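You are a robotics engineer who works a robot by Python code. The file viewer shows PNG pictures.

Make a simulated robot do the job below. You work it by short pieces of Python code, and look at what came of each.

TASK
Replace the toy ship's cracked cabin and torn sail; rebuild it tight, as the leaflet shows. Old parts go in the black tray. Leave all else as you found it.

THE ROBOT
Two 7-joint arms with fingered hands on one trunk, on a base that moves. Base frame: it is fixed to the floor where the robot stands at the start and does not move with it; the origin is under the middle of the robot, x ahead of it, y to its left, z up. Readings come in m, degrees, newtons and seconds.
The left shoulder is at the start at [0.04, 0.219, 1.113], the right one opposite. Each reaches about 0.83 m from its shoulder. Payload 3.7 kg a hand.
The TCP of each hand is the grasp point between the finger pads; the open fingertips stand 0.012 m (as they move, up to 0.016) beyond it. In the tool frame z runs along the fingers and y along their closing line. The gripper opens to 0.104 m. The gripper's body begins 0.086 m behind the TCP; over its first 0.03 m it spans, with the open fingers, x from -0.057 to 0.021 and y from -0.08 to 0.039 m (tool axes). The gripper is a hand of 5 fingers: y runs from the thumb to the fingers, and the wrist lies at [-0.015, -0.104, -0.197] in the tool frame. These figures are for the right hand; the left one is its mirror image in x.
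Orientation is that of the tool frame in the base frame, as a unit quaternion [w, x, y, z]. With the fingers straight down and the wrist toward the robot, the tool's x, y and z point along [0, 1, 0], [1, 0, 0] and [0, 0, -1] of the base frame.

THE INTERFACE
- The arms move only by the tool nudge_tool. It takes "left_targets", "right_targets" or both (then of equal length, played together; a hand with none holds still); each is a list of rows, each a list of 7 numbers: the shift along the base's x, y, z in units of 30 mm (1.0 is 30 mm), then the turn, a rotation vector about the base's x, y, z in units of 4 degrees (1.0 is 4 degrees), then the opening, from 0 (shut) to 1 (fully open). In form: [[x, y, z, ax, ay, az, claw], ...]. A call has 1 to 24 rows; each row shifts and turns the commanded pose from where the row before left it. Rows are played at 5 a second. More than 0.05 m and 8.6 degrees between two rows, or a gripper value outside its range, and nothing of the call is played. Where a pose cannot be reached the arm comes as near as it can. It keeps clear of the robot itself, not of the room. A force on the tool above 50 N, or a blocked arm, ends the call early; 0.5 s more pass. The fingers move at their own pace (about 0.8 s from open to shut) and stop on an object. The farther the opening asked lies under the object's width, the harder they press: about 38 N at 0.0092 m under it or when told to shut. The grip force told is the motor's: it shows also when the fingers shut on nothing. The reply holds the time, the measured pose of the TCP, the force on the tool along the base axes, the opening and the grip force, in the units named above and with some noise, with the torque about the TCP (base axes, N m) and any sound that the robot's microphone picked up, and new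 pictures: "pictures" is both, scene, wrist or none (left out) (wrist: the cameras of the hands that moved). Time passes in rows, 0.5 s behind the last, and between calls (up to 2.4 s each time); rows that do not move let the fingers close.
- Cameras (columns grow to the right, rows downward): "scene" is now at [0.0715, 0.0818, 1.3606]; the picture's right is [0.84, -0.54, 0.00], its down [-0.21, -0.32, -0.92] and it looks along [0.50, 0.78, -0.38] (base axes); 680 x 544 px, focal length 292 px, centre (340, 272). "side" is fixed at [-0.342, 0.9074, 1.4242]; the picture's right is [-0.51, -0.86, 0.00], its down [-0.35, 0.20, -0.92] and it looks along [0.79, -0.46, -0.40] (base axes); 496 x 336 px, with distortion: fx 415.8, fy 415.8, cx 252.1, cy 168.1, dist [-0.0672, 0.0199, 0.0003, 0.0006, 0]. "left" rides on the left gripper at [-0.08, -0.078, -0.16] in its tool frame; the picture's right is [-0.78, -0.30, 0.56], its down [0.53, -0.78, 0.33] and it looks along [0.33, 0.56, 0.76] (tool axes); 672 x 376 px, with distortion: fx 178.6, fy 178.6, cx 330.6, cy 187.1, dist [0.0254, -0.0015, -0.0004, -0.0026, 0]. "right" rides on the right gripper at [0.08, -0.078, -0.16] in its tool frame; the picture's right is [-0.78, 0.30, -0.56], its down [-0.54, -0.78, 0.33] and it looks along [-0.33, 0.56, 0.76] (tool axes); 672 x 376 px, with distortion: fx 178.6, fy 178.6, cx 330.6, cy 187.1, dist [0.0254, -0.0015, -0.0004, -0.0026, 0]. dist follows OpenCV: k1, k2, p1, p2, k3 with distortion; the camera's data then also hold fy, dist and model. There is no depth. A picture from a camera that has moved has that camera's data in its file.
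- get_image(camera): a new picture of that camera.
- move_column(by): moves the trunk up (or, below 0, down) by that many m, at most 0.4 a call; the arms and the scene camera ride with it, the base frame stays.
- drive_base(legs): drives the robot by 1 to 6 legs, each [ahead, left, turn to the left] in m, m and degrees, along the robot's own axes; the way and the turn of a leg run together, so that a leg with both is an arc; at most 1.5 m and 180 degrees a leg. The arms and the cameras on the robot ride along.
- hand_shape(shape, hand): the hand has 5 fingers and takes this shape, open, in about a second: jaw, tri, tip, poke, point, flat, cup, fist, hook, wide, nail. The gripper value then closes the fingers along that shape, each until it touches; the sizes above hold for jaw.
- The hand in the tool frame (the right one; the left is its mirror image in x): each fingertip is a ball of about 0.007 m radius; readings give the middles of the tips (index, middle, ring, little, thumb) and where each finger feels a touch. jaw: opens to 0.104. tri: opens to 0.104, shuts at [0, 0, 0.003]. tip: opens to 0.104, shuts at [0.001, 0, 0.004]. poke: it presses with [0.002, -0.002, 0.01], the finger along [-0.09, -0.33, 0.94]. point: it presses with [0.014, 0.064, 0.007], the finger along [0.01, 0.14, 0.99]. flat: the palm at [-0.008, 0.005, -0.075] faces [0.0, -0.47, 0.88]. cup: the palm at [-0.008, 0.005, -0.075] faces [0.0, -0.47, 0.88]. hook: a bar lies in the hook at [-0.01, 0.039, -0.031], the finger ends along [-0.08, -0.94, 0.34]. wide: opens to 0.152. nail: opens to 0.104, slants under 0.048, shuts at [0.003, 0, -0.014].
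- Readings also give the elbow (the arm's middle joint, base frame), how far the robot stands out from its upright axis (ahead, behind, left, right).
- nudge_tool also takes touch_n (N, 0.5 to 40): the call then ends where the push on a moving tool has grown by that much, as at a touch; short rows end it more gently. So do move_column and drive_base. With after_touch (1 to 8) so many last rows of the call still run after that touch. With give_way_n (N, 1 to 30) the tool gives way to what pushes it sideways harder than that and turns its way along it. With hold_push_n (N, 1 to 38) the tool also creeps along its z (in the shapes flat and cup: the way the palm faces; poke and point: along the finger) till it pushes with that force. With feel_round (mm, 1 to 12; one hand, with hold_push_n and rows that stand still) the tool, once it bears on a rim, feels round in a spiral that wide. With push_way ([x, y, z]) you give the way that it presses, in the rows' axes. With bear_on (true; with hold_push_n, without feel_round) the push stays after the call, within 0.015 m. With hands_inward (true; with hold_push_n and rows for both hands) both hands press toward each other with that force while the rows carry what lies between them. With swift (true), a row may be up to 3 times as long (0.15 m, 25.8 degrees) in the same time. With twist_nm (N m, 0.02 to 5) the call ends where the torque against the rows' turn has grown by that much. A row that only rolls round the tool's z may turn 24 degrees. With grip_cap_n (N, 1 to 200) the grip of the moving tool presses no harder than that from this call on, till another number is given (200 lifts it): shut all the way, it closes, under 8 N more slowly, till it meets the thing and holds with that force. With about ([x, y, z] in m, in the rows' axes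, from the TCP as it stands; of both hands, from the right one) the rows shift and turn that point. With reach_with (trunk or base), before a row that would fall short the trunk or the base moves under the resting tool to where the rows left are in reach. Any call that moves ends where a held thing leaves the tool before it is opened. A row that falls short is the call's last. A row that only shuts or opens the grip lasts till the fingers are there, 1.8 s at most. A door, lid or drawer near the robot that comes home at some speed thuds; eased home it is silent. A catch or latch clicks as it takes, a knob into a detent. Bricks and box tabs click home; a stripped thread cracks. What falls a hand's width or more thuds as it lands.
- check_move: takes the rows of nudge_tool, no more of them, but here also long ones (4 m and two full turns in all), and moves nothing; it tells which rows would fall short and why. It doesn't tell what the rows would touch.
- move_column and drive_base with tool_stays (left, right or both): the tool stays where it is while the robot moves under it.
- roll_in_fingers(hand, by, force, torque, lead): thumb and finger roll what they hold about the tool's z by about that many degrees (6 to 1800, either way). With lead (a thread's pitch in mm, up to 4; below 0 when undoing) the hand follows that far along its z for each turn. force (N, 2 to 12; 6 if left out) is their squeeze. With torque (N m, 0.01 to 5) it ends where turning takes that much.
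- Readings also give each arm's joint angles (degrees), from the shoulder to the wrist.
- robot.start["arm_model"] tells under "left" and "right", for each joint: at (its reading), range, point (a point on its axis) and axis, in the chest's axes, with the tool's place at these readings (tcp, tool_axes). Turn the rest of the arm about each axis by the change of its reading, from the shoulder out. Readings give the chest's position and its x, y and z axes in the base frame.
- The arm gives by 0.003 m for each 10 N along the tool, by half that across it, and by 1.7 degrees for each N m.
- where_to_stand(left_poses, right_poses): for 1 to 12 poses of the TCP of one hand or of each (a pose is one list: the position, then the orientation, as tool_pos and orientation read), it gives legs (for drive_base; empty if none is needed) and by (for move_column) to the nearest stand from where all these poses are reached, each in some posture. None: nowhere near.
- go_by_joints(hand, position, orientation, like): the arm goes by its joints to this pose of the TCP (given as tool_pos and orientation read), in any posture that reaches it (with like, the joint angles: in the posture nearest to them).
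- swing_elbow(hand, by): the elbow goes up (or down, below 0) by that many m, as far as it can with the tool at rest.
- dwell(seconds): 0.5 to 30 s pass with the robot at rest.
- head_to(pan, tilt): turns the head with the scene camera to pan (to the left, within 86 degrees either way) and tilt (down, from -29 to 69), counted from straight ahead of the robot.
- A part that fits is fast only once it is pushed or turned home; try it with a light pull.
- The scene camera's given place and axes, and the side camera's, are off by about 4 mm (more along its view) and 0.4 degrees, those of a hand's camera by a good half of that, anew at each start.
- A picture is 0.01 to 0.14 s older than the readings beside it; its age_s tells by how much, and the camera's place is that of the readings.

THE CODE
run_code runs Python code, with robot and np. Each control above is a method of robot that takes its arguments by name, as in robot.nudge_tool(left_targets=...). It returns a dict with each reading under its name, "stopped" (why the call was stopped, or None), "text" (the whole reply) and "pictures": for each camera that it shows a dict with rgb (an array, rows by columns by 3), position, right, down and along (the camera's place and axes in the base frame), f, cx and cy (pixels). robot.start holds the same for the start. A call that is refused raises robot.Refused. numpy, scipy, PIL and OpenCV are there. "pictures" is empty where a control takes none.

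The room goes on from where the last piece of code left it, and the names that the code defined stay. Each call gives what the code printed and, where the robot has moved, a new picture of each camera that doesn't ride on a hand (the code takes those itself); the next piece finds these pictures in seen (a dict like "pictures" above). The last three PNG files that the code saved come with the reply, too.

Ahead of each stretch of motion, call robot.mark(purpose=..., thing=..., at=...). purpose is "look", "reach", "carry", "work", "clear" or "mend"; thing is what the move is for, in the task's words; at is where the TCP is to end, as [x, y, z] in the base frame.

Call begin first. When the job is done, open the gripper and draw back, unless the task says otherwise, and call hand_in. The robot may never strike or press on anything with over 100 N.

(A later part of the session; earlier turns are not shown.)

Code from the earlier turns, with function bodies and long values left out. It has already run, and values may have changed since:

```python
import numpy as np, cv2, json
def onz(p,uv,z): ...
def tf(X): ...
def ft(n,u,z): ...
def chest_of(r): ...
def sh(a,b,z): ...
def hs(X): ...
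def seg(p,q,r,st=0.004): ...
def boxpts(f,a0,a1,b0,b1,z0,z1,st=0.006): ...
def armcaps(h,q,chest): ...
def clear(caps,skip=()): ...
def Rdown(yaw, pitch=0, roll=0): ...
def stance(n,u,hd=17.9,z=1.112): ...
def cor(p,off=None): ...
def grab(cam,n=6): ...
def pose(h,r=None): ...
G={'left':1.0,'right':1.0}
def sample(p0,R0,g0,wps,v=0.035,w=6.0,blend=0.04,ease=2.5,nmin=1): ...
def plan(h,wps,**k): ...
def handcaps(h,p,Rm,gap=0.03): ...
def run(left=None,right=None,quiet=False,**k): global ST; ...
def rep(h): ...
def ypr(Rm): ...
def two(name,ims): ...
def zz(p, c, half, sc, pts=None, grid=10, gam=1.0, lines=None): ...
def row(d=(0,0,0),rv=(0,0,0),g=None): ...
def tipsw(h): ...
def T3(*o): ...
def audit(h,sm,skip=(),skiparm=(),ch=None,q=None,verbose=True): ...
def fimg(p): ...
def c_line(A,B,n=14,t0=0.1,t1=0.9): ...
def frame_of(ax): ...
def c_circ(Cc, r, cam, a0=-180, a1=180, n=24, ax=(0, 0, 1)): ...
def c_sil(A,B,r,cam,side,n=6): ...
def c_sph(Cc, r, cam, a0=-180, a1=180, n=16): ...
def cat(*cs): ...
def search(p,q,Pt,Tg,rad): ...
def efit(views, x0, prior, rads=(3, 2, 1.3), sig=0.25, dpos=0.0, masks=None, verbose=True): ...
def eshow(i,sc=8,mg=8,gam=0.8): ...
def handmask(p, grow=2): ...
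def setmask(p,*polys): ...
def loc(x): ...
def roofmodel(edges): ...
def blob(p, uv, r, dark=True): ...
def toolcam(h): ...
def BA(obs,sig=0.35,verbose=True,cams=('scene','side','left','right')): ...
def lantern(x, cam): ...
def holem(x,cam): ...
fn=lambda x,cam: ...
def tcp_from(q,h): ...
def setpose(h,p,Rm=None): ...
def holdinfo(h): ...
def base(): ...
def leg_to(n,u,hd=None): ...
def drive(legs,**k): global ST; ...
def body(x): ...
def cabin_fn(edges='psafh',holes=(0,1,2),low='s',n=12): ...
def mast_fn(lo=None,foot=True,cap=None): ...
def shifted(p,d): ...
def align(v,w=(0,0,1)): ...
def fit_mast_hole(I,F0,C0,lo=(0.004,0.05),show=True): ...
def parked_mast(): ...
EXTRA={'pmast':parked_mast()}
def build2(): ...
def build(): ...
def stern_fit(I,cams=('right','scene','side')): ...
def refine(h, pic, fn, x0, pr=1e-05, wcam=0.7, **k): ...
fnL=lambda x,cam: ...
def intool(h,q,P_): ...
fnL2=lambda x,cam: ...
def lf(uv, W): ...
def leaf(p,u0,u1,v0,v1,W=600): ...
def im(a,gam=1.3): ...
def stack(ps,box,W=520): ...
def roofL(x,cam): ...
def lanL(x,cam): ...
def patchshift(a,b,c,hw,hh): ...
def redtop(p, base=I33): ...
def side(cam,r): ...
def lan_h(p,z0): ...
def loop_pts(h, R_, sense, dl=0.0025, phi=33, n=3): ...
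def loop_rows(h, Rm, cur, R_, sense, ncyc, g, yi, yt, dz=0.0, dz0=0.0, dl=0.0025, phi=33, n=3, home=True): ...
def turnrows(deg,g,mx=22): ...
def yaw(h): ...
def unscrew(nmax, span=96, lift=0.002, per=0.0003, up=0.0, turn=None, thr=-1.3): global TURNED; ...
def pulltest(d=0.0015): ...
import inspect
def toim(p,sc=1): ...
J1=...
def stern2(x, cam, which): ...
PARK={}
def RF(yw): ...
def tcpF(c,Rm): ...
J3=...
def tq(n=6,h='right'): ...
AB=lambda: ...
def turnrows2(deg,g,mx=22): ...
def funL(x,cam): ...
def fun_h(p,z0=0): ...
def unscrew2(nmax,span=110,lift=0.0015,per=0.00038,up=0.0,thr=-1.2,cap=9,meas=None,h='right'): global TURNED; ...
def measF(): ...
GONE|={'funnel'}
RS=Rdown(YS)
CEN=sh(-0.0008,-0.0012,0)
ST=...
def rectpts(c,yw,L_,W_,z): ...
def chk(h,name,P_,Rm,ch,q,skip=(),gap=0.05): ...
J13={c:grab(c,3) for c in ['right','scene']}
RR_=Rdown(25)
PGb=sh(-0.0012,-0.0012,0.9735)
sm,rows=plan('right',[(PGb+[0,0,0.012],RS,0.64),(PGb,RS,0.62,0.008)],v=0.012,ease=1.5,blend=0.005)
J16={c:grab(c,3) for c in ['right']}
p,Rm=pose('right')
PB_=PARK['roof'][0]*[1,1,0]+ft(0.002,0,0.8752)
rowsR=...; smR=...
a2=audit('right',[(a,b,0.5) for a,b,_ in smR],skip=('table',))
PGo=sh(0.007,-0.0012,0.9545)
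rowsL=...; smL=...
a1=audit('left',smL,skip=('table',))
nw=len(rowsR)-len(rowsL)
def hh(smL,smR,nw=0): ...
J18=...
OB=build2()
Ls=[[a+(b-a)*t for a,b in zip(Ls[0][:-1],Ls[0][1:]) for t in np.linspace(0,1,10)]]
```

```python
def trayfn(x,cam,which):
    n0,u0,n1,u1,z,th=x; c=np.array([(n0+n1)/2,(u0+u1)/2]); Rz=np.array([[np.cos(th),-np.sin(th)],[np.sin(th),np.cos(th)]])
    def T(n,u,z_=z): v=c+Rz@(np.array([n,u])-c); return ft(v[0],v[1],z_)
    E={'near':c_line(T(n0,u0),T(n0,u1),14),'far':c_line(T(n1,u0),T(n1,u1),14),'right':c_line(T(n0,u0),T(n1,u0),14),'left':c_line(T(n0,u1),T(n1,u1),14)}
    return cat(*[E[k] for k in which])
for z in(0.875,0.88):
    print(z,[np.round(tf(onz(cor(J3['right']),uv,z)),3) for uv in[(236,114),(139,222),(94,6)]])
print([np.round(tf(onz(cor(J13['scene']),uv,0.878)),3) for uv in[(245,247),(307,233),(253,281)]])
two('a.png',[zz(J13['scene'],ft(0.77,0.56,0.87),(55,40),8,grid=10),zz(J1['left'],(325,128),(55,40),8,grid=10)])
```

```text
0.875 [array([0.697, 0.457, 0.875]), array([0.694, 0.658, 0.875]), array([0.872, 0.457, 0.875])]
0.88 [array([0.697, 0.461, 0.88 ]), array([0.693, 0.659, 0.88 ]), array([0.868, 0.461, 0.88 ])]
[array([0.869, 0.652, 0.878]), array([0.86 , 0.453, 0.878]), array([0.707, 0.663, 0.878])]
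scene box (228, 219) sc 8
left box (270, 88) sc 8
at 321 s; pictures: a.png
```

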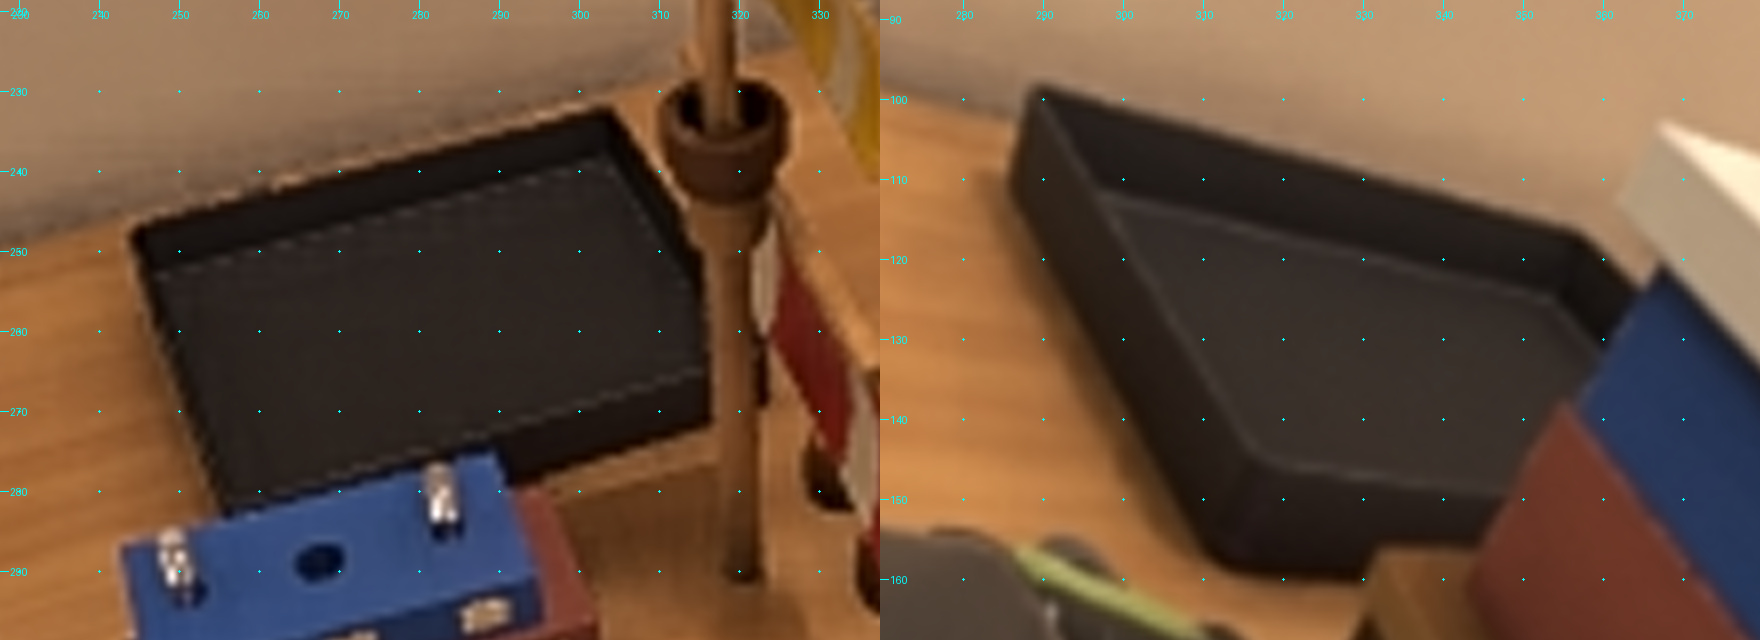

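```python
EXTRA['blacktray']=np.vstack([seg(ft(*a,z),ft(*b,z),0.003) for z in(0.862,0.874) for a,b in [((0.697,0.461),(0.697,0.656)),((0.697,0.656),(0.869,0.656)),((0.869,0.656),(0.869,0.461)),((0.869,0.461),(0.697,0.461))]]); OB=build2()
p,Rm=pose('right')
smR,rowsR=plan('right',[(p+[0,0,0.03],RR_,0.6,0.016),(ft(0.43,0.31,1.0),Rdown(10),0.64),(ft(0.44,0.33,1.17),Rdown(-10),0.68)],v=0.035,blend=0.03)
a2=audit('right',smR[1:],skip=('table',))
PGo=sh(0.0075,-0.0008,0.9545)
smL,rowsL=plan('left',[(PGo+[0,0,0.012],RS,0.69),(PGo,RS,0.67,0.006)],v=0.008,ease=1.5,blend=0.004)
a1=audit('left',smL,skip=('table','cabins'))
rowsR=[row(g=0.6)]*2+rowsR; print(len(rowsR),len(rowsL))
if a1 and a2:
    robot.mark(purpose='reach',thing='cracked cabin',at=[float(x) for x in PGo])
    r=run(right=rowsR,left=rowsL+[row(g=0.67)]+[row(g=0)]*2,grip_cap_n=13); holdinfo('left')
    J19={c:grab(c,3) for c in ['left','scene']}
    two('a.png',[zz(J19['left'],PGo,(80,70),5,grid=0),zz(J19['scene'],ft(0.5,0.47,0.9),(110,70),4,grid=0)])
```

```text
right 12 rows; hand (0.001, 'middle', 'pblue', 0) arm (0.149, 'fore2', 'bluesail', 0) ikerr 0.0000 q [ 120   75  -92  114 -106   95 -119] margin [50 58 32 24 48 20 20] elbow [0.13 0.2  1.25]
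left 6 rows; hand (0.006, 'little', 'dowels', 5) arm (0.097, 'fore2', 'main', 2) ikerr 0.0000 q [ 82   4 -89  78  46 -77  75] margin [ 86  27  58  65 115  35  97] elbow [0.36 0.94 1.16]
15 6
left t 324.6 p [0.3353 0.7771 0.9558] ship [ 0.0092 -0.0009  0.9558] ypr [14.13 -0.02  0.16] F [-0.2, 0.7, 3.2] T [0.0, 0.02, -0.02] gap 0.0523 grip 12.4 q [81.9, 3.2, -88.4, 77.5, 46.3, -78.0, 75.1] elb [0.355 0.94  1.158]
right t 324.6 p [0.3159 0.4476 1.1712] ship [ 0.3242 -0.0993  1.1712] ypr [-9.82 -0.15  0.18] F [-0.2, 0.7, 0.7] T [0.02, 0.03, -0.03] gap 0.0709 grip 0.1 q [120.6, 75.2, -92.2, 113.7, -105.6, 95.6, -119.3] elb [0.12  0.203 1.255]
  tips [[-0.0082, 0.0329, 0.0044], [0.0094, 0.0329, 0.0044], [0.0001, -0.0343, 0.0031]] touch [[-0.0086, 0.0289, 0.0037], [0.009, 0.0293, 0.0044], None, None, [0.0007, -0.0295, 0.003]] meanF None
left box (251, 150) sc 5
scene box (241, 235) sc 4
at 325 s; pictures: scene, side, a.png
```

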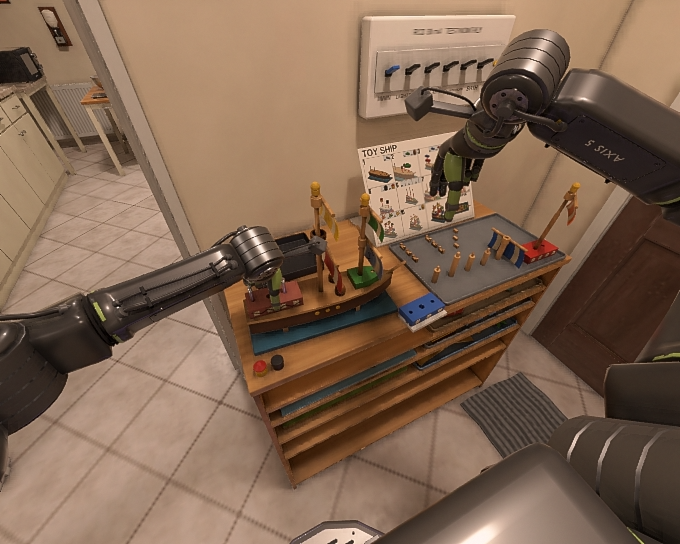

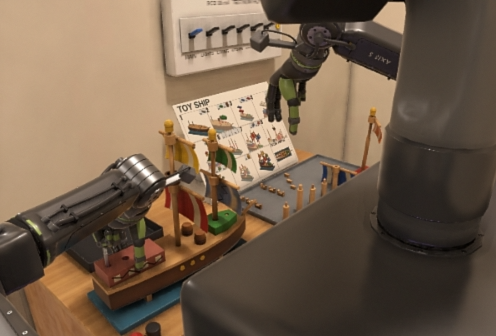

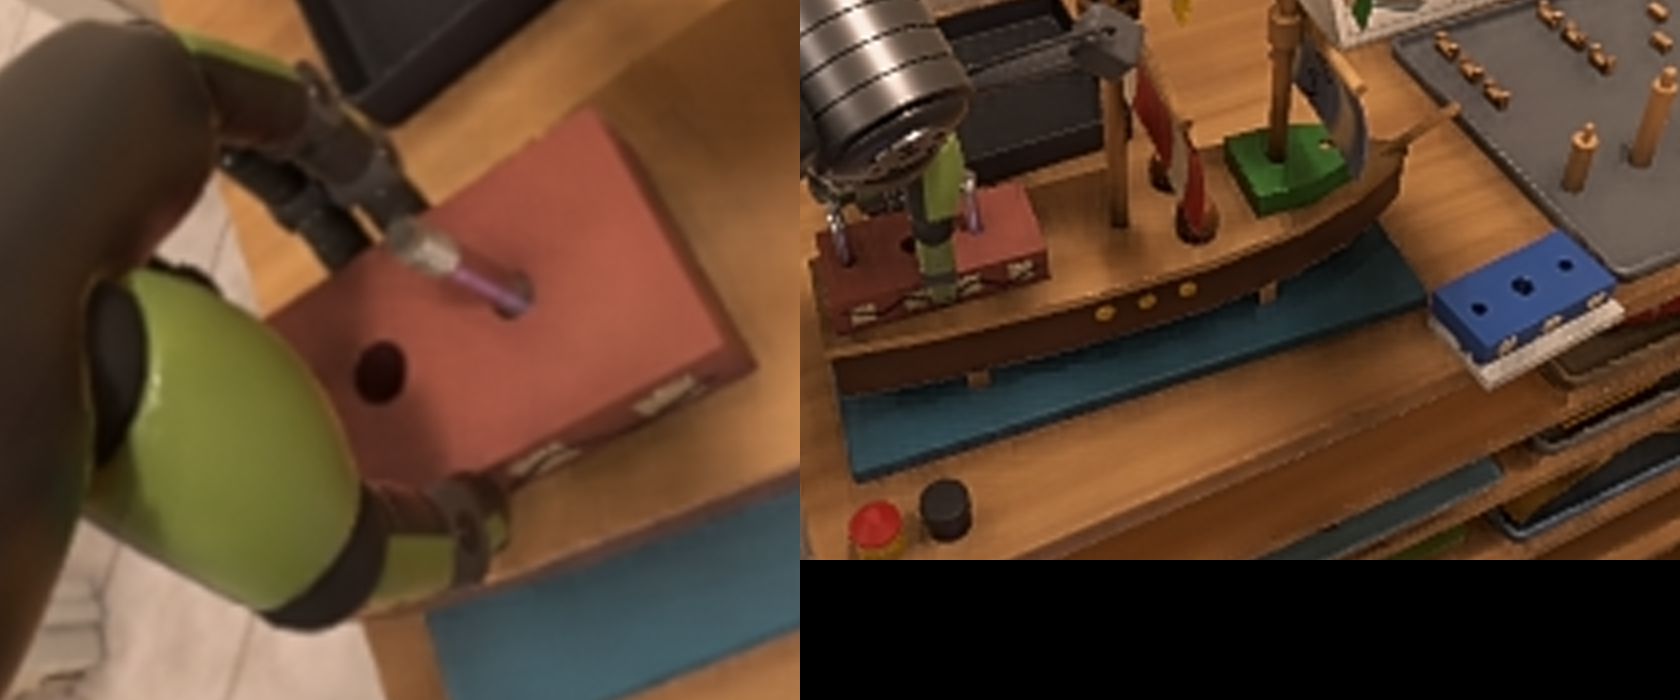

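```python
PT_=ft(0.765,0.586,0.878)
robot.mark(purpose='carry',thing='cracked cabin',at=[float(x) for x in PT_])
r=run(left=[row((0,0,0.003),g=0)]+[row((0,0,0.005),g=0)]*15,touch_n=8); holdinfo('left')
J20={c:grab(c,3) for c in ['left','scene','side']}
two('a.png',[zz(J20['left'],pose('left')[0],(80,70),5,grid=0),zz(J20['side'],CEN+[0,0,0.98],(50,50),7,grid=0)])
```

```text
left t 328.2 p [0.3359 0.7783 1.0339] ship [ 0.0081 -0.      1.0339] ypr [14.13 -0.02  0.16] F [0.5, 0.2, -2.3] T [-0.04, -0.02, -0.03] gap 0.0523 grip 12.8 q [89.0, 3.2, -83.6, 78.3, 52.7, -83.8, 71.7] elb [0.358 0.941 1.203]
  tips [[-0.0087, 0.0329, 0.003], [0.0094, 0.0329, 0.0044], [0.0001, -0.0343, 0.0031]] touch [[-0.0095, 0.0297, 0.0047], [0.0086, 0.0287, 0.0038], None, None, [-0.0004, -0.0292, 0.0033]] meanF None
left box (250, 150) sc 5
side box (73, 197) sc 7
at 328 s; pictures: scene, side, a.png
```

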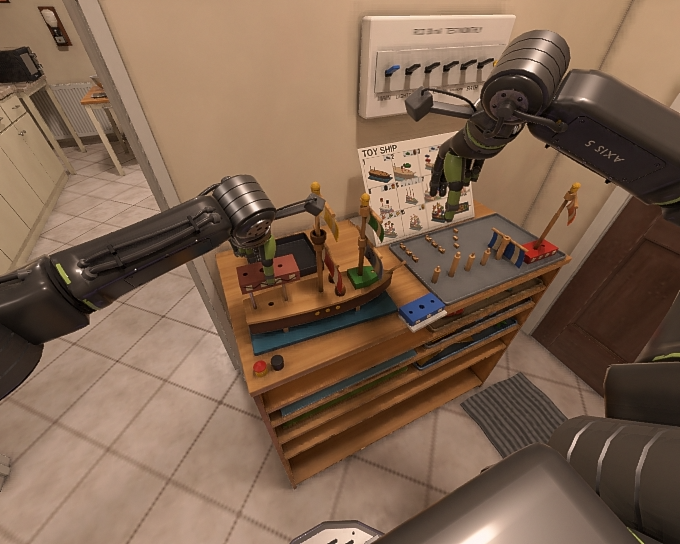

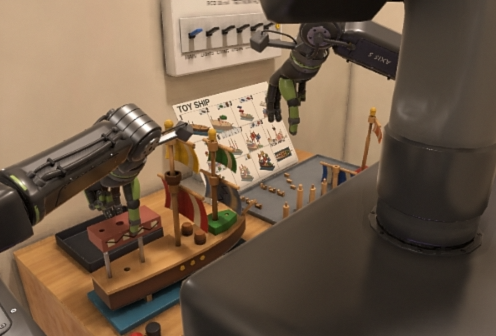

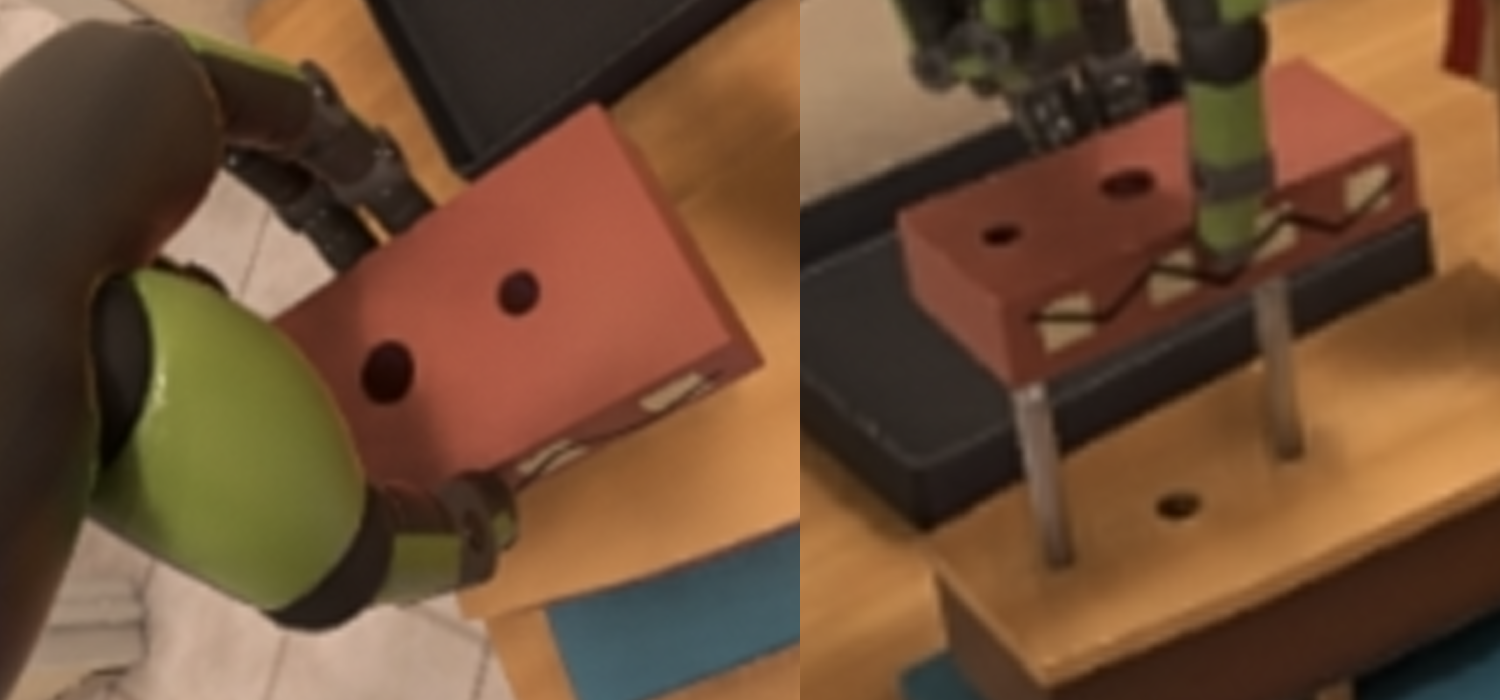

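```python
EXTRA.pop('cabins'); GONE|={'cabins'}; OB=build2()
p,Rm=pose('left'); RT=Rdown(17)
P1=ft(0.63,0.675,1.04)
sm,rows=plan('left',[(p+[0,0,0.006]+ft(0.02,0.02,0),RS,0),(P1,RT,0)],v=0.03,blend=0.02)
a1=audit('left',[(a,b,0.55) for a,b,_ in sm]); q=audit.q
for t in np.linspace(0,1,5):
    ch=stance(0.05*t,0.7265-0.2865*t,17.1,1.204); q=chk('left','drive',P1,RT,ch,q,(),0.055)
sm2=sample(P1,RT,0.55,[(ft(0.755,0.61,0.99),RT,0.55),(PT_+[0,0,0.045],RT,0.55),(PT_,RT,0.62)],v=0.03,blend=0.02)
a2=audit('left',sm2,skip=('table',),ch=ch,q=q)
if a1 and a2:
    r=run(left=rows)
    if not r['stopped']:
        r=drive([leg_to(0.05,0.44)],tool_stays='left'); rep('left'); holdinfo('left'); rep('right')
```

```text
left 6 rows; hand (0.03, 'cam', 'main', 0) arm (0.114, 'fore2', 'main', 0) ikerr 0.0000 q [ 90   3 -83  62  54 -77  61] margin [ 80  26  64  60 110  32 101] elbow [0.36 0.93 1.21]
  drive      [ 90   2 -83  61  55 -77  60] err 0.000 minmargin J2 25 (0.117, 'fore2', 'main') (0.033, 'cam', 'main') [0.36 0.93 1.21]
  drive      [ 89  16 -82  76  55 -78  61] err 0.000 minmargin J6 36 (0.117, 'fore2', 'main') (0.033, 'cam', 'main') [0.37 0.94 1.2 ]
  drive      [ 88  28 -81  87  56 -78  59] err 0.000 minmargin J6 37 (0.117, 'fore2', 'main') (0.033, 'cam', 'main') [0.36 0.93 1.2 ]
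  drive      [ 87  40 -80  93  59 -76  54] err 0.000 minmargin J6 39 (0.117, 'fore2', 'main') (0.033, 'cam', 'main') [0.34 0.91 1.2 ]
  drive      [ 86  51 -79  97  62 -72  48] err 0.000 minmargin J6 42 (0.117, 'fore2', 'main') (0.033, 'cam', 'main') [0.31 0.89 1.2 ]
left 12 rows; hand (0.017, 'cam', 'main', 4) arm (0.05, 'fore2', 'main', 11) ikerr 0.0000 q [ 75  15 -83  41  58 -49  35] margin [ 84  38  64  39 102  43 125] elbow [0.39 0.72 1.13]
left t 329.7 p [0.3929 0.8359 1.0388] ship [-0.034   0.0692  1.0388] ypr [16.83  0.34 -0.11] F [0.0, 0.5, -0.7] T [-0.01, 0.01, -0.04] gap 0.0523 grip 12.3 q [89.4, 2.9, -82.7, 62.9, 53.9, -77.0, 61.0] elb [0.362 0.936 1.209]
base [ 0.0472  0.4393 17.2   ] t 336.1 stopped None stands [0.645, 0.309, 0.523, 0.589] {}
left t 336.1 p [0.3896 0.8385 1.04  ] ship [-0.0373  0.0666  1.04  ] ypr [16.83 -0.11 -0.34] F [0.6, -0.5, -1.0] T [0.0, 0.02, 0.03] gap 0.0523 grip 12.8 q [85.3, 50.8, -78.3, 97.1, 61.2, -72.5, 47.5] elb [0.311 0.888 1.197]
  tips [[-0.0087, 0.0329, 0.003], [0.0094, 0.0329, 0.0044], [-0.0013, -0.0337, 0.003]] touch [[-0.0087, 0.029, 0.0036], [0.0088, 0.0289, 0.0038], None, None, [-0.0007, -0.0286, 0.0026]] meanF None
right t 336.1 p [0.4503 0.1915 1.17  ] ship [ 0.6052 -0.0307  1.17  ] ypr [-9.82 -0.15  0.18] F [0.5, -0.7, 0.2] T [-0.01, -0.01, 0.02] gap 0.0709 grip 0.1 q [120.1, 75.8, -92.5, 114.1, -105.9, 95.0, -119.2] elb [ 0.168 -0.084  1.256]
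at 336 s; pictures: scene, side
```

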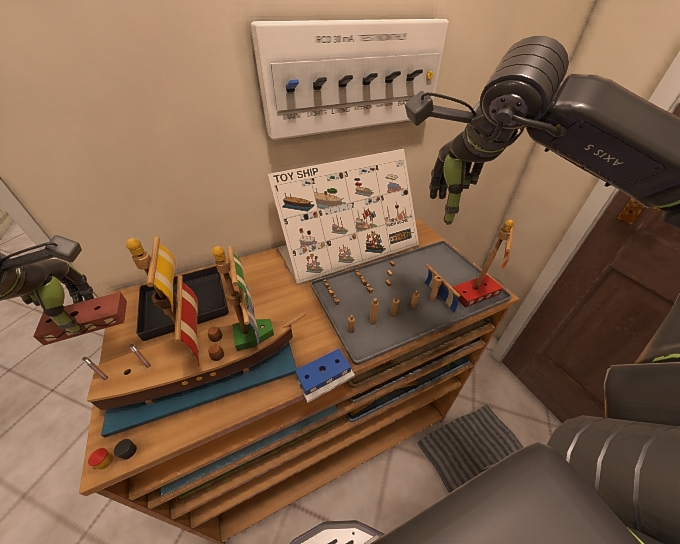

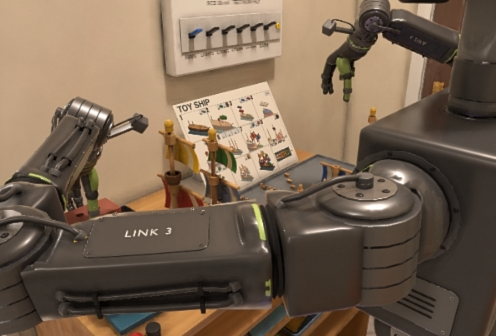

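```python
J21={c:grab(c,6) for c in ['left','scene','side','right']}
p,Rm=pose('left')
sm,rows=plan('left',[(ft(0.755,0.615,0.99),RT,0),(PT_+[0,0,0.05],RT,0),(PT_+[0,0,0.012],RT,0,0.018)],v=0.03,blend=0.02)
if audit('left',[(a,b,0.55) for a,b,_ in sm],skip=('table',)):
    r=run(left=rows); holdinfo('left')
    J22={c:grab(c,4) for c in ['left','scene','side']}
    two('a.png',[toim(J22['left'],1.5),zz(J22['scene'],ft(0.72,0.56,0.92),(80,70),5,grid=0)])
```

```text
left 12 rows; hand (0.02, 'cam', 'main', 10) arm (0.052, 'fore2', 'main', 11) ikerr 0.0000 q [ 75  15 -82  42  57 -49  35] margin [ 85  38  65  40 103  43 125] elbow [0.39 0.72 1.13]
left t 338.7 p [0.5498 0.7908 0.8892] ship [0.0476 0.2105 0.8892] ypr [16.83 -0.07 -0.09] F [-0.5, 0.5, -0.7] T [0.02, -0.01, 0.02] gap 0.0522 grip 13.0 q [75.7, 15.5, -81.2, 43.3, 56.4, -51.2, 35.3] elb [0.394 0.722 1.129]
  tips [[-0.0087, 0.0329, 0.003], [0.0094, 0.0329, 0.0044], [-0.0013, -0.0337, 0.003]] touch [[-0.0089, 0.0288, 0.0039], [0.0092, 0.0287, 0.0041], None, None, [-0.0015, -0.0291, 0.0026]] meanF None
scene box (93, 229) sc 5
at 339 s; pictures: scene, side, a.png
```

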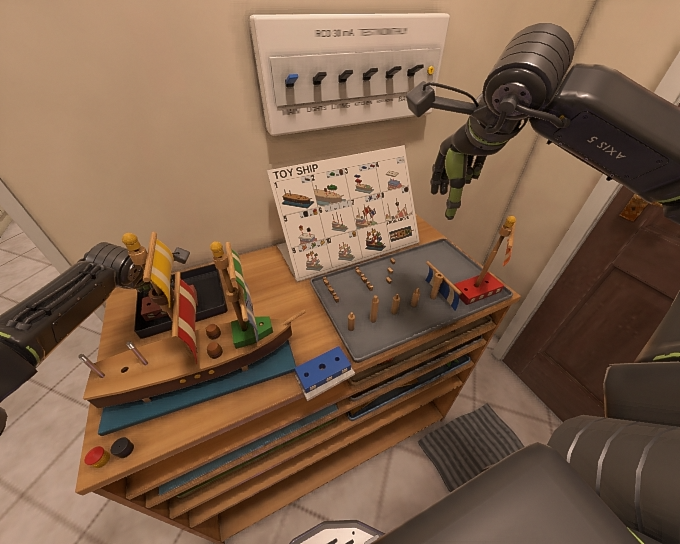

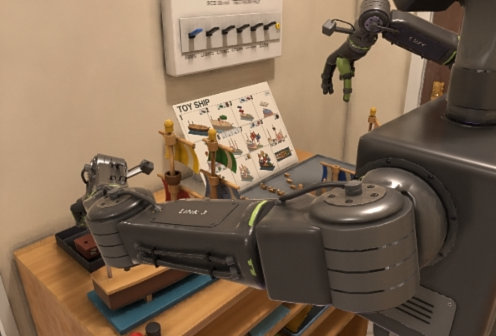

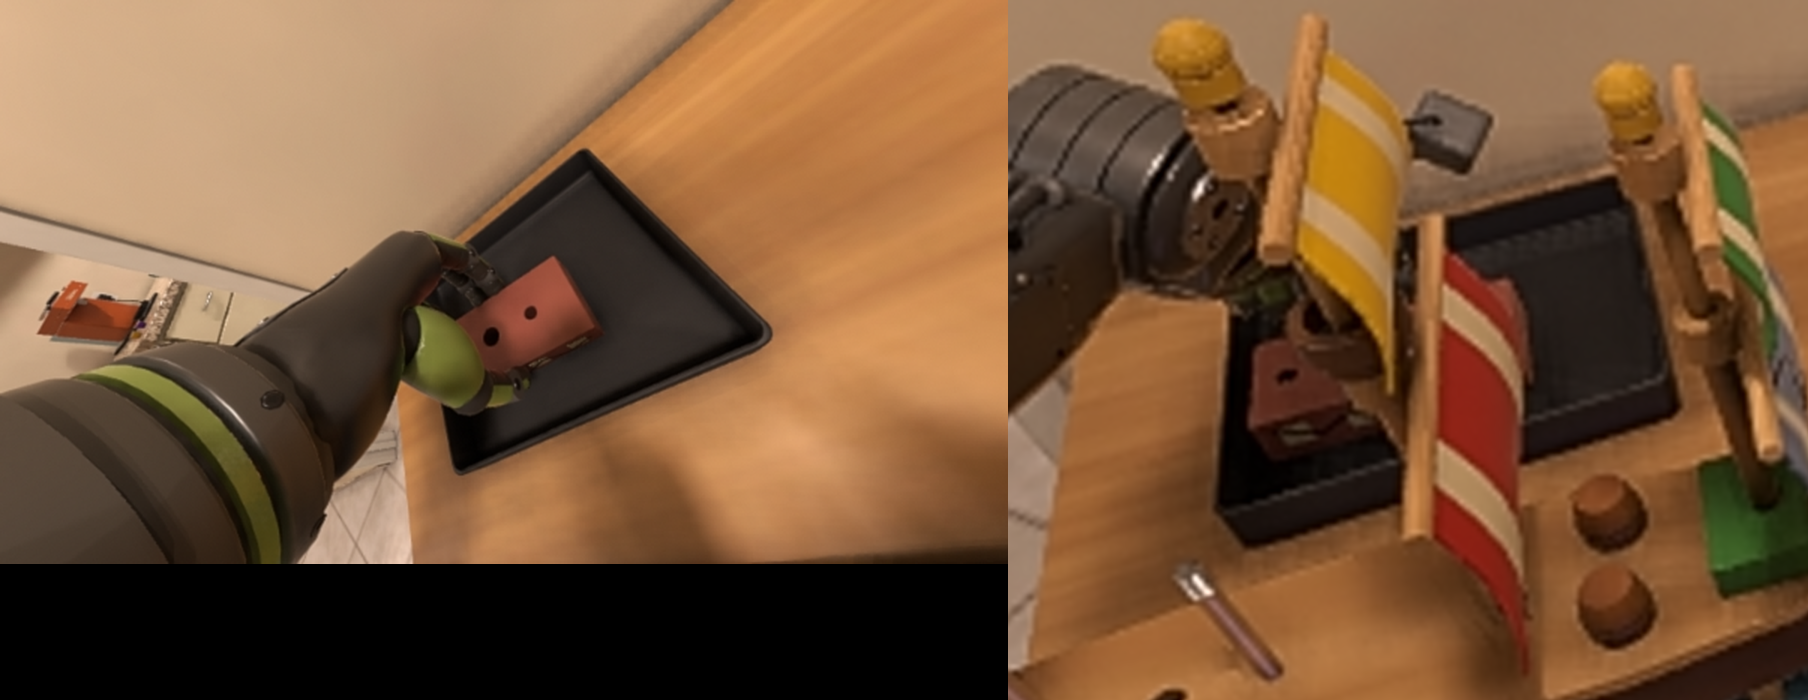

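```python
r=run(left=[row((0,0,-0.004),g=0),row((0,0,-0.003),g=0)]+[row((0,0,-0.0015),g=0)]*8,touch_n=1.5); holdinfo('left')
two('a.png',[zz(J3['right'],(525,90),(55,45),9,grid=10),zz(J21['left'],sh(0.119,0,1.19),(50,45),8,grid=10)])
two('b.png',[zz(J21['right'],ft(0.485,-0.148,1.0),(70,90),5,grid=10),zz(J21['scene'],ft(0.485,-0.148,0.99),(50,55),8,grid=10)])
```

```text
left t 340.2 p [0.5494 0.7921 0.8812] ship [0.0463 0.2105 0.8812] ypr [16.83 -0.   -0.  ] F [0.2, -0.1, 0.0] T [0.0, -0.08, -0.04] gap 0.0514 grip 12.8 q [75.0, 15.0, -81.1, 42.3, 56.1, -50.2, 35.0] elb [0.393 0.718 1.122]
  STOPPED: stopped in row 5 (left hand): the force on the tool changed by as much as was asked; the commanded pose now lies on the row's line, as far along as the tool got
  extra {'stopped in row 5 (left hand)': "the force on the tool changed by as much as was asked; the commanded pose now lies on the row's line, as far along as the tool got"}
  tips [[-0.0087, 0.0331, 0.0051], [0.0094, 0.0329, 0.0044], [0.0011, -0.0341, 0.0023]] touch [[-0.0083, 0.0291, 0.005], [0.0091, 0.0292, 0.0038], None, None, [0.0002, -0.0291, 0.003]] meanF None
right box (470, 45) sc 9
left box (-264, 472) sc 8
right box (284, 145) sc 5
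scene box (439, 200) sc 8
at 340 s; pictures: scene, side, a.png, b.png
```

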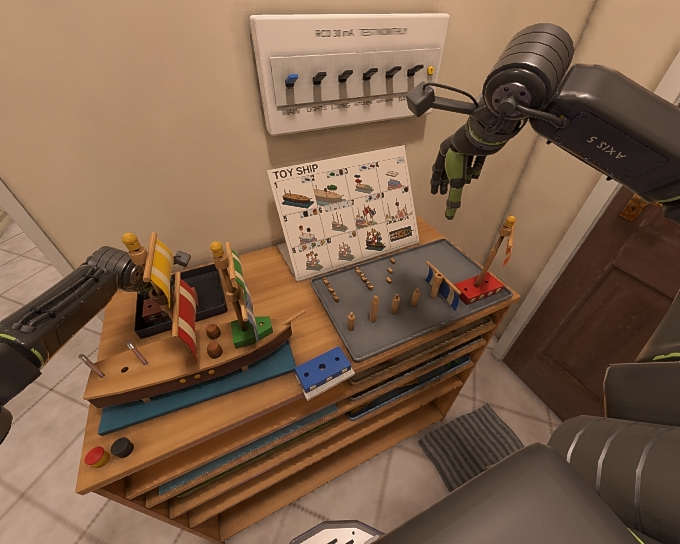

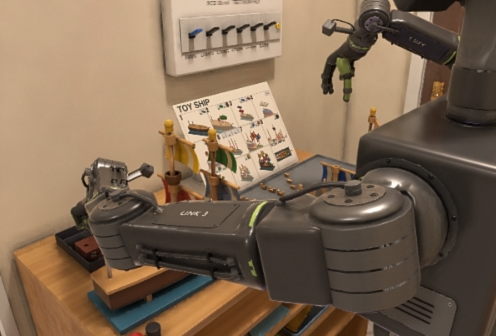

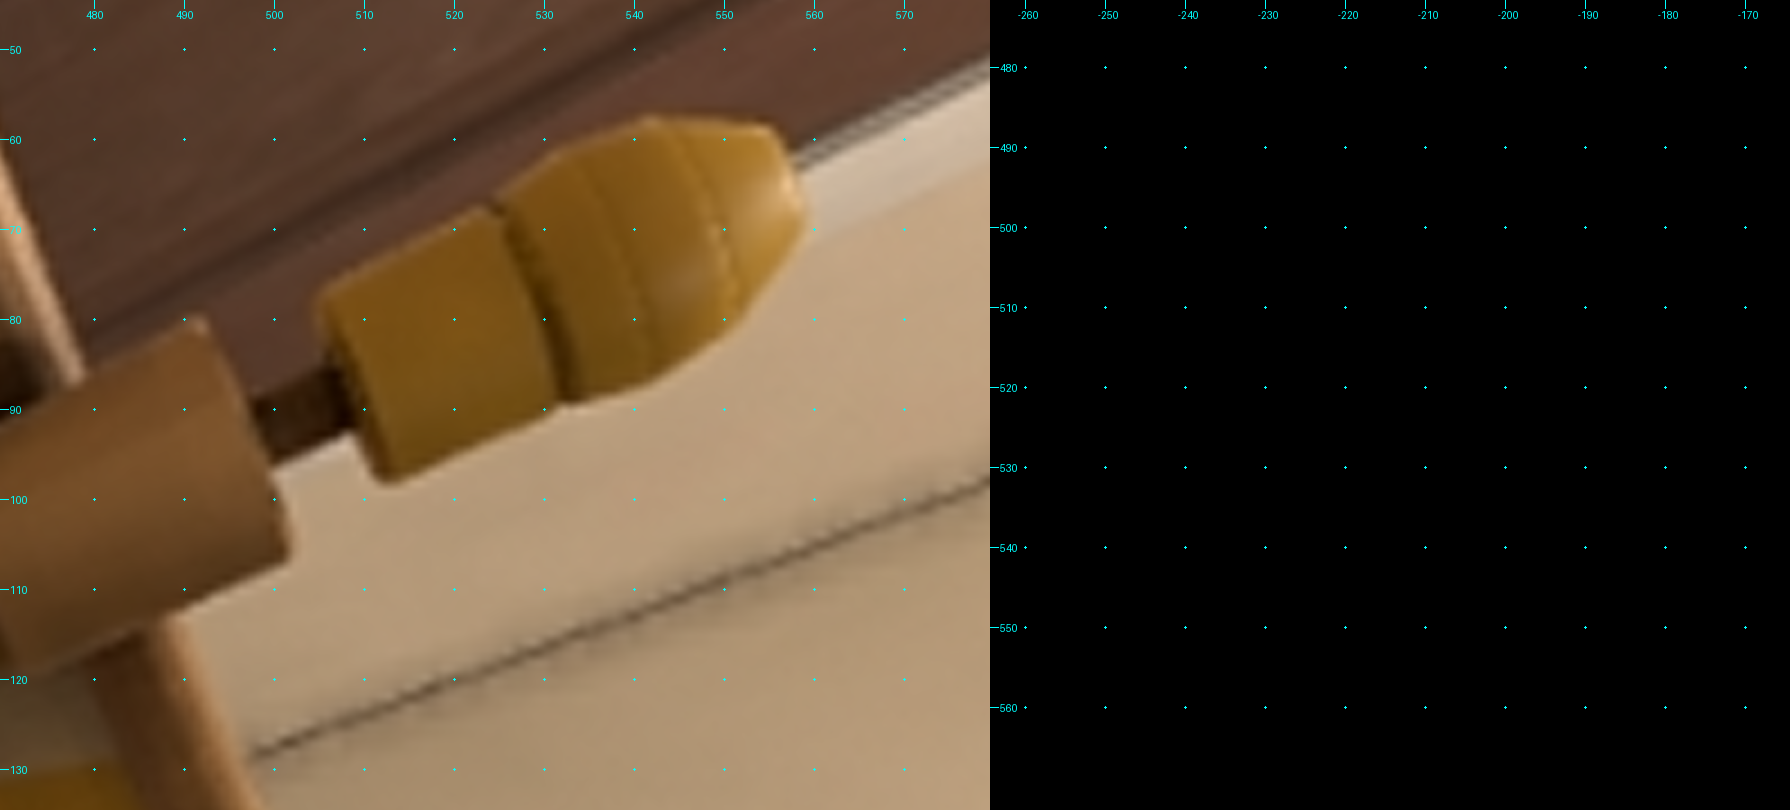

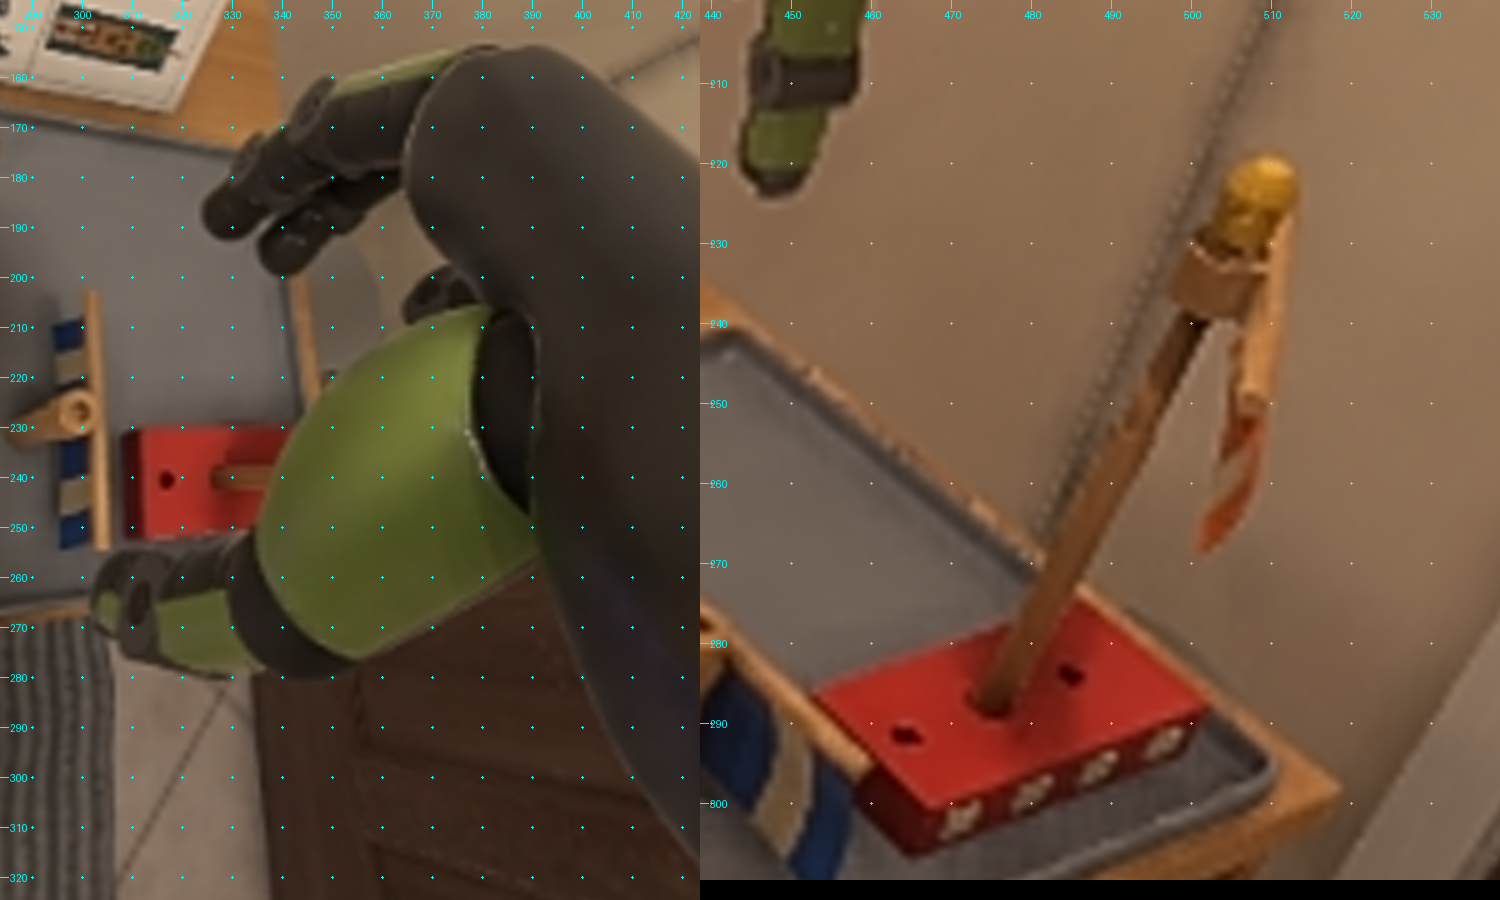

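```python
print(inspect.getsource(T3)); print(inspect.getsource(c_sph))
two('b.png',[zz(J13['scene'],ft(0.485,-0.148,1.03),(35,45),9,grid=10),zz(J19['side'],ft(0.485,-0.148,1.06),(25,45),9,grid=10),zz(J3['right'],ft(0.485,-0.148,1.06),(25,30),12,grid=10)])
for ub in (0.15,0.08):
    ch=stance(0.02,ub,17.2,1.2); print(ub)
    for yw in(0,-20,-40):
        q=chk('left','cap %d'%yw,ft(0.49,-0.155,1.085),Rdown(yw),ch,np.array([100,20,-90,80,70,-85,40.]),('pmast',),0.03)
    q=chk('right','cab',ft(0.487,-0.152,0.878),Rdown(17.8),ch,np.array([96,50,-115,110,-130,55,-100.]),('pmast','table'),0.07)
```

```text
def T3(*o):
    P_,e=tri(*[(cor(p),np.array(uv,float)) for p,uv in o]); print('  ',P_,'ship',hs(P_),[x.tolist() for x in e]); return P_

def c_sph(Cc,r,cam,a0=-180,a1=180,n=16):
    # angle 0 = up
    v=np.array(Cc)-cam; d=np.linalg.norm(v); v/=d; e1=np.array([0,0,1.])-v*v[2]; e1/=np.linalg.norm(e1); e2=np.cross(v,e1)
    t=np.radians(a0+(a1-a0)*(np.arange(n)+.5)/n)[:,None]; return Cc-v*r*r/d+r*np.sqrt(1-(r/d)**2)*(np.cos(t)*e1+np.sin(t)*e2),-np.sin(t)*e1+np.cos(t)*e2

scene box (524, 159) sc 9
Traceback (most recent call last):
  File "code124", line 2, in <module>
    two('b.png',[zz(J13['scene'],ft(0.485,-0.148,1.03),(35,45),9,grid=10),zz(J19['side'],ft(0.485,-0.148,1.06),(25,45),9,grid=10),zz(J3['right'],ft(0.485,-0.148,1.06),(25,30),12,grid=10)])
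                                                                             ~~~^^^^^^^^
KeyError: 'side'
at 340 s; pictures: none, as the robot has not moved
```

```python
two('b.png',[zz(J13['scene'],ft(0.485,-0.148,1.03),(35,45),9,grid=10),zz(J20['side'],ft(0.485,-0.148,1.06),(25,45),9,grid=10),zz(J3['right'],ft(0.485,-0.148,1.06),(25,30),12,grid=10)])
for ub in (0.15,0.08):
    ch=stance(0.02,ub,17.2,1.2); print(ub)
    for yw in(0,-20,-40):
        q=chk('left','cap %d'%yw,ft(0.49,-0.155,1.085),Rdown(yw),ch,np.array([100,20,-90,80,70,-85,40.]),('pmast',),0.03)
    q=chk('right','cab',ft(0.487,-0.152,0.878),Rdown(17.8),ch,np.array([96,50,-115,110,-130,55,-100.]),('pmast','table'),0.07)
```

```text
scene box (524, 159) sc 9
side box (343, 73) sc 9
right box (386, -8) sc 12
0.15
  cap 0      [101 -21 -87  52  65 -79  75] err 0.101 minmargin J2 2 (0.202, 'upper', 'green') (0.172, 'thumb', 'newsail') [0.34 0.23 1.26]
  cap -20    [ 99 -21 -84  52  69 -69  49] err 0.060 minmargin J2 2 (0.195, 'upper', 'green') (0.169, 'thumb', 'newsail') [0.35 0.23 1.25]
  cap -40    [104 -21 -95  48  95 -55  21] err 0.035 minmargin J2 2 (0.209, 'upper', 'green') (0.167, 'thumb', 'newsail') [0.34 0.23 1.27]
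  cab        [  94   66 -121  115 -140   47 -107] err 0.000 minmargin J5 24 (0.15, 'fore2', 'newsail') (0.077, 'knuck', 'newsail') [ 0.2  -0.36  1.2 ]
0.08
  cap 0      [100 -17 -86  67  64 -81  69] err 0.000 minmargin J2 5 (0.231, 'upper', 'green') (0.172, 'thumb', 'newsail') [0.35 0.18 1.25]
  cap -20    [ 97 -12 -83  70  68 -72  48] err 0.000 minmargin J2 11 (0.201, 'upper', 'green') (0.169, 'thumb', 'newsail') [0.36 0.21 1.24]
  cap -40    [ 95 -10 -80  67  77 -66  22] err 0.000 minmargin J2 13 (0.183, 'upper', 'green') (0.167, 'thumb', 'newsail') [0.37 0.22 1.23]
  cab        [  92   56 -119  118 -143   55  -95] err 0.000 minmargin J5 21 (0.15, 'fore2', 'newsail') (0.077, 'knuck', 'newsail') [ 0.25 -0.4   1.2 ]
at 340 s; pictures: b.png
```

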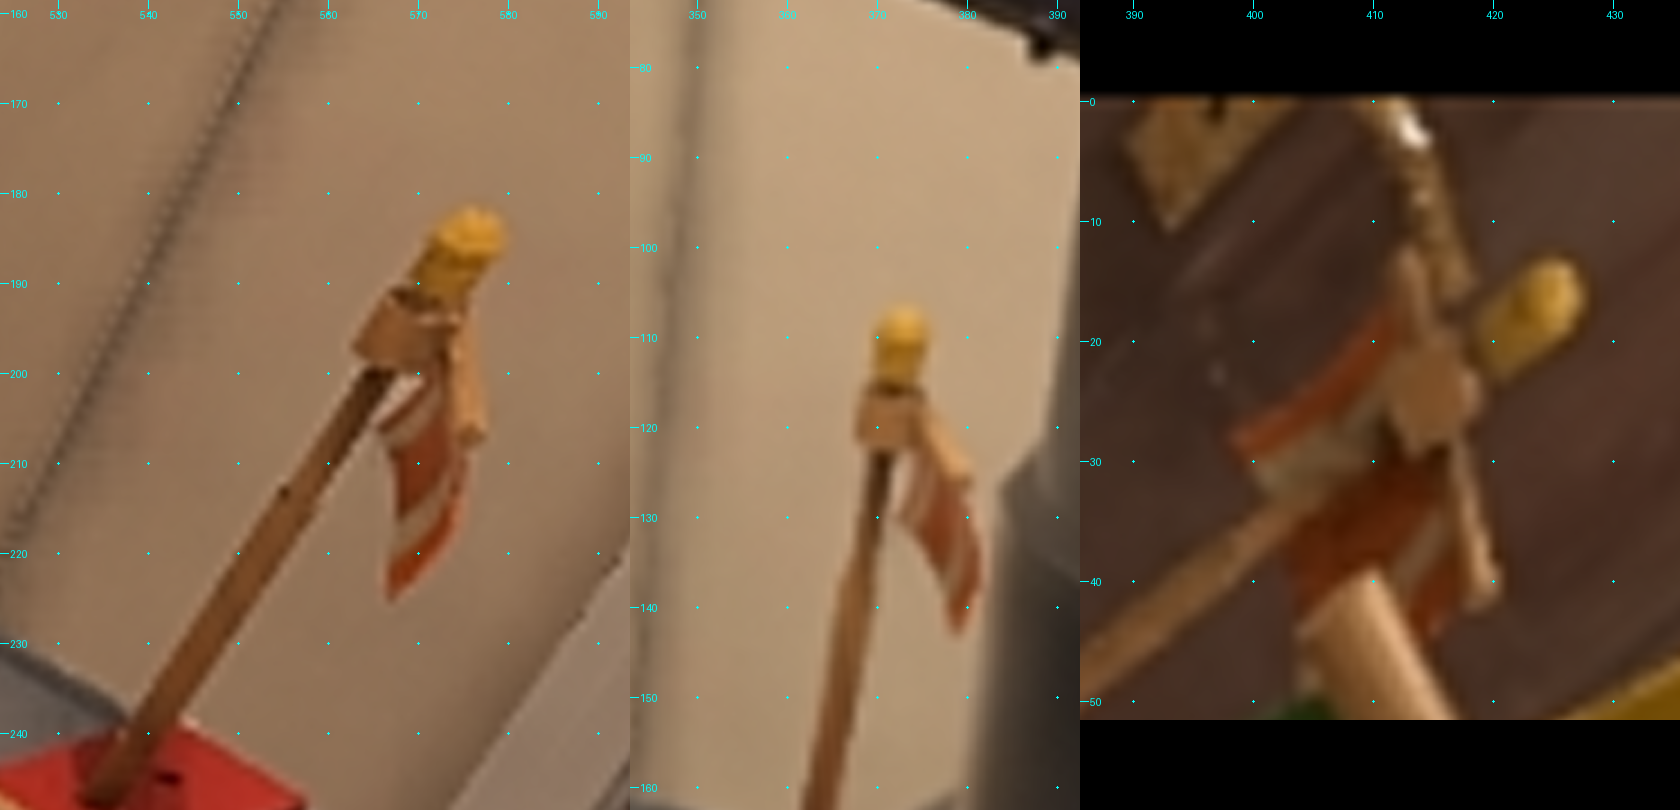

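```python
CAPM=T3((J21['scene'],(508.7,223)),(J13['scene'],(576,185)),(J20['side'],(372.7,109.5)),(J3['right'],(424.5,16.3))); print(tf(CAPM))
YE=T3((J21['scene'],(507.6,249.6)),(J13['scene'],(576,207)),(J20['side'],(379,125)),(J3['right'],(419,40.5))); print(tf(YE))
p,Rm=pose('left')
EXTRA['oldcab']=np.array([list(q_)+[0] for q_ in rectpts(p,17,0.06,0.029,0.881)]); 
wps=[(p+[0,0,0.035]+ft(0,0.004,0),RT,0.66,0.018),(ft(0.74,0.63,1.0),RT,0.66),(ft(0.60,0.70,1.10),RT,0.5),(ft(0.50,0.66,1.265),Rdown(5),0.35),(ft(0.47,0.55,1.27),Rdown(-10),0.3)]
sm,rows=plan('left',wps,v=0.04,blend=0.035)
if audit('left',sm,skip=('table',)):
    robot.mark(purpose='clear',thing='cracked cabin',at=[float(x) for x in wps[-1][0]])
    r=run(left=[row(g=0.65)]*2+rows); OB=build2()
    J23={c:grab(c,4) for c in ['left','scene']}
    two('a.png',[toim(J23['left'],1.5),zz(J23['scene'],ft(0.72,0.56,0.92),(80,70),5,grid=0)])
    print(hs(np.array(tipsw('left'))[0]), clear(armcaps('left',np.array(ST['left_joint angles']),chest_of(ST))))
```

```text
[0.4899 0.0122 1.0938] ship [ 0.7887 -0.0356  1.0938] [[0.3, -0.5], [-0.2, 0.0], [-0.1, -0.3], [-0.5, 0.9]]
[ 0.4699 -0.1389  1.0938]
   [0.4445 0.0275 1.0599] ship [ 0.7629 -0.0759  1.0599] [[0.1, -0.7], [-0.1, -0.6], [0.1, 0.4], [-0.3, 0.7]]
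[ 0.4314 -0.1105  1.0599]
left 20 rows; hand (0.021, 'cam', 'main', 0) arm (0.051, 'fore2', 'main', 0) ikerr 0.0000 q [111  41 -61 107  93 -97  42] margin [ 59  38  66  37  71  16 128] elbow [0.33 0.85 1.3 ]
left t 345.7 p [0.2782 0.6663 1.2699] ship [ 0.1029 -0.0831  1.2699] ypr [-9.66 -0.22  0.26] F [0.8, -0.8, 0.9] T [0.01, -0.02, 0.01] gap 0.0321 grip 0.0 q [110.7, 40.0, -61.2, 106.3, 93.0, -97.7, 42.7] elb [0.328 0.844 1.296]
scene box (93, 228) sc 5
[ 0.1204 -0.0659  1.2663] (0.27, 'fore2', 'main')
at 346 s; pictures: scene, side, a.png
```

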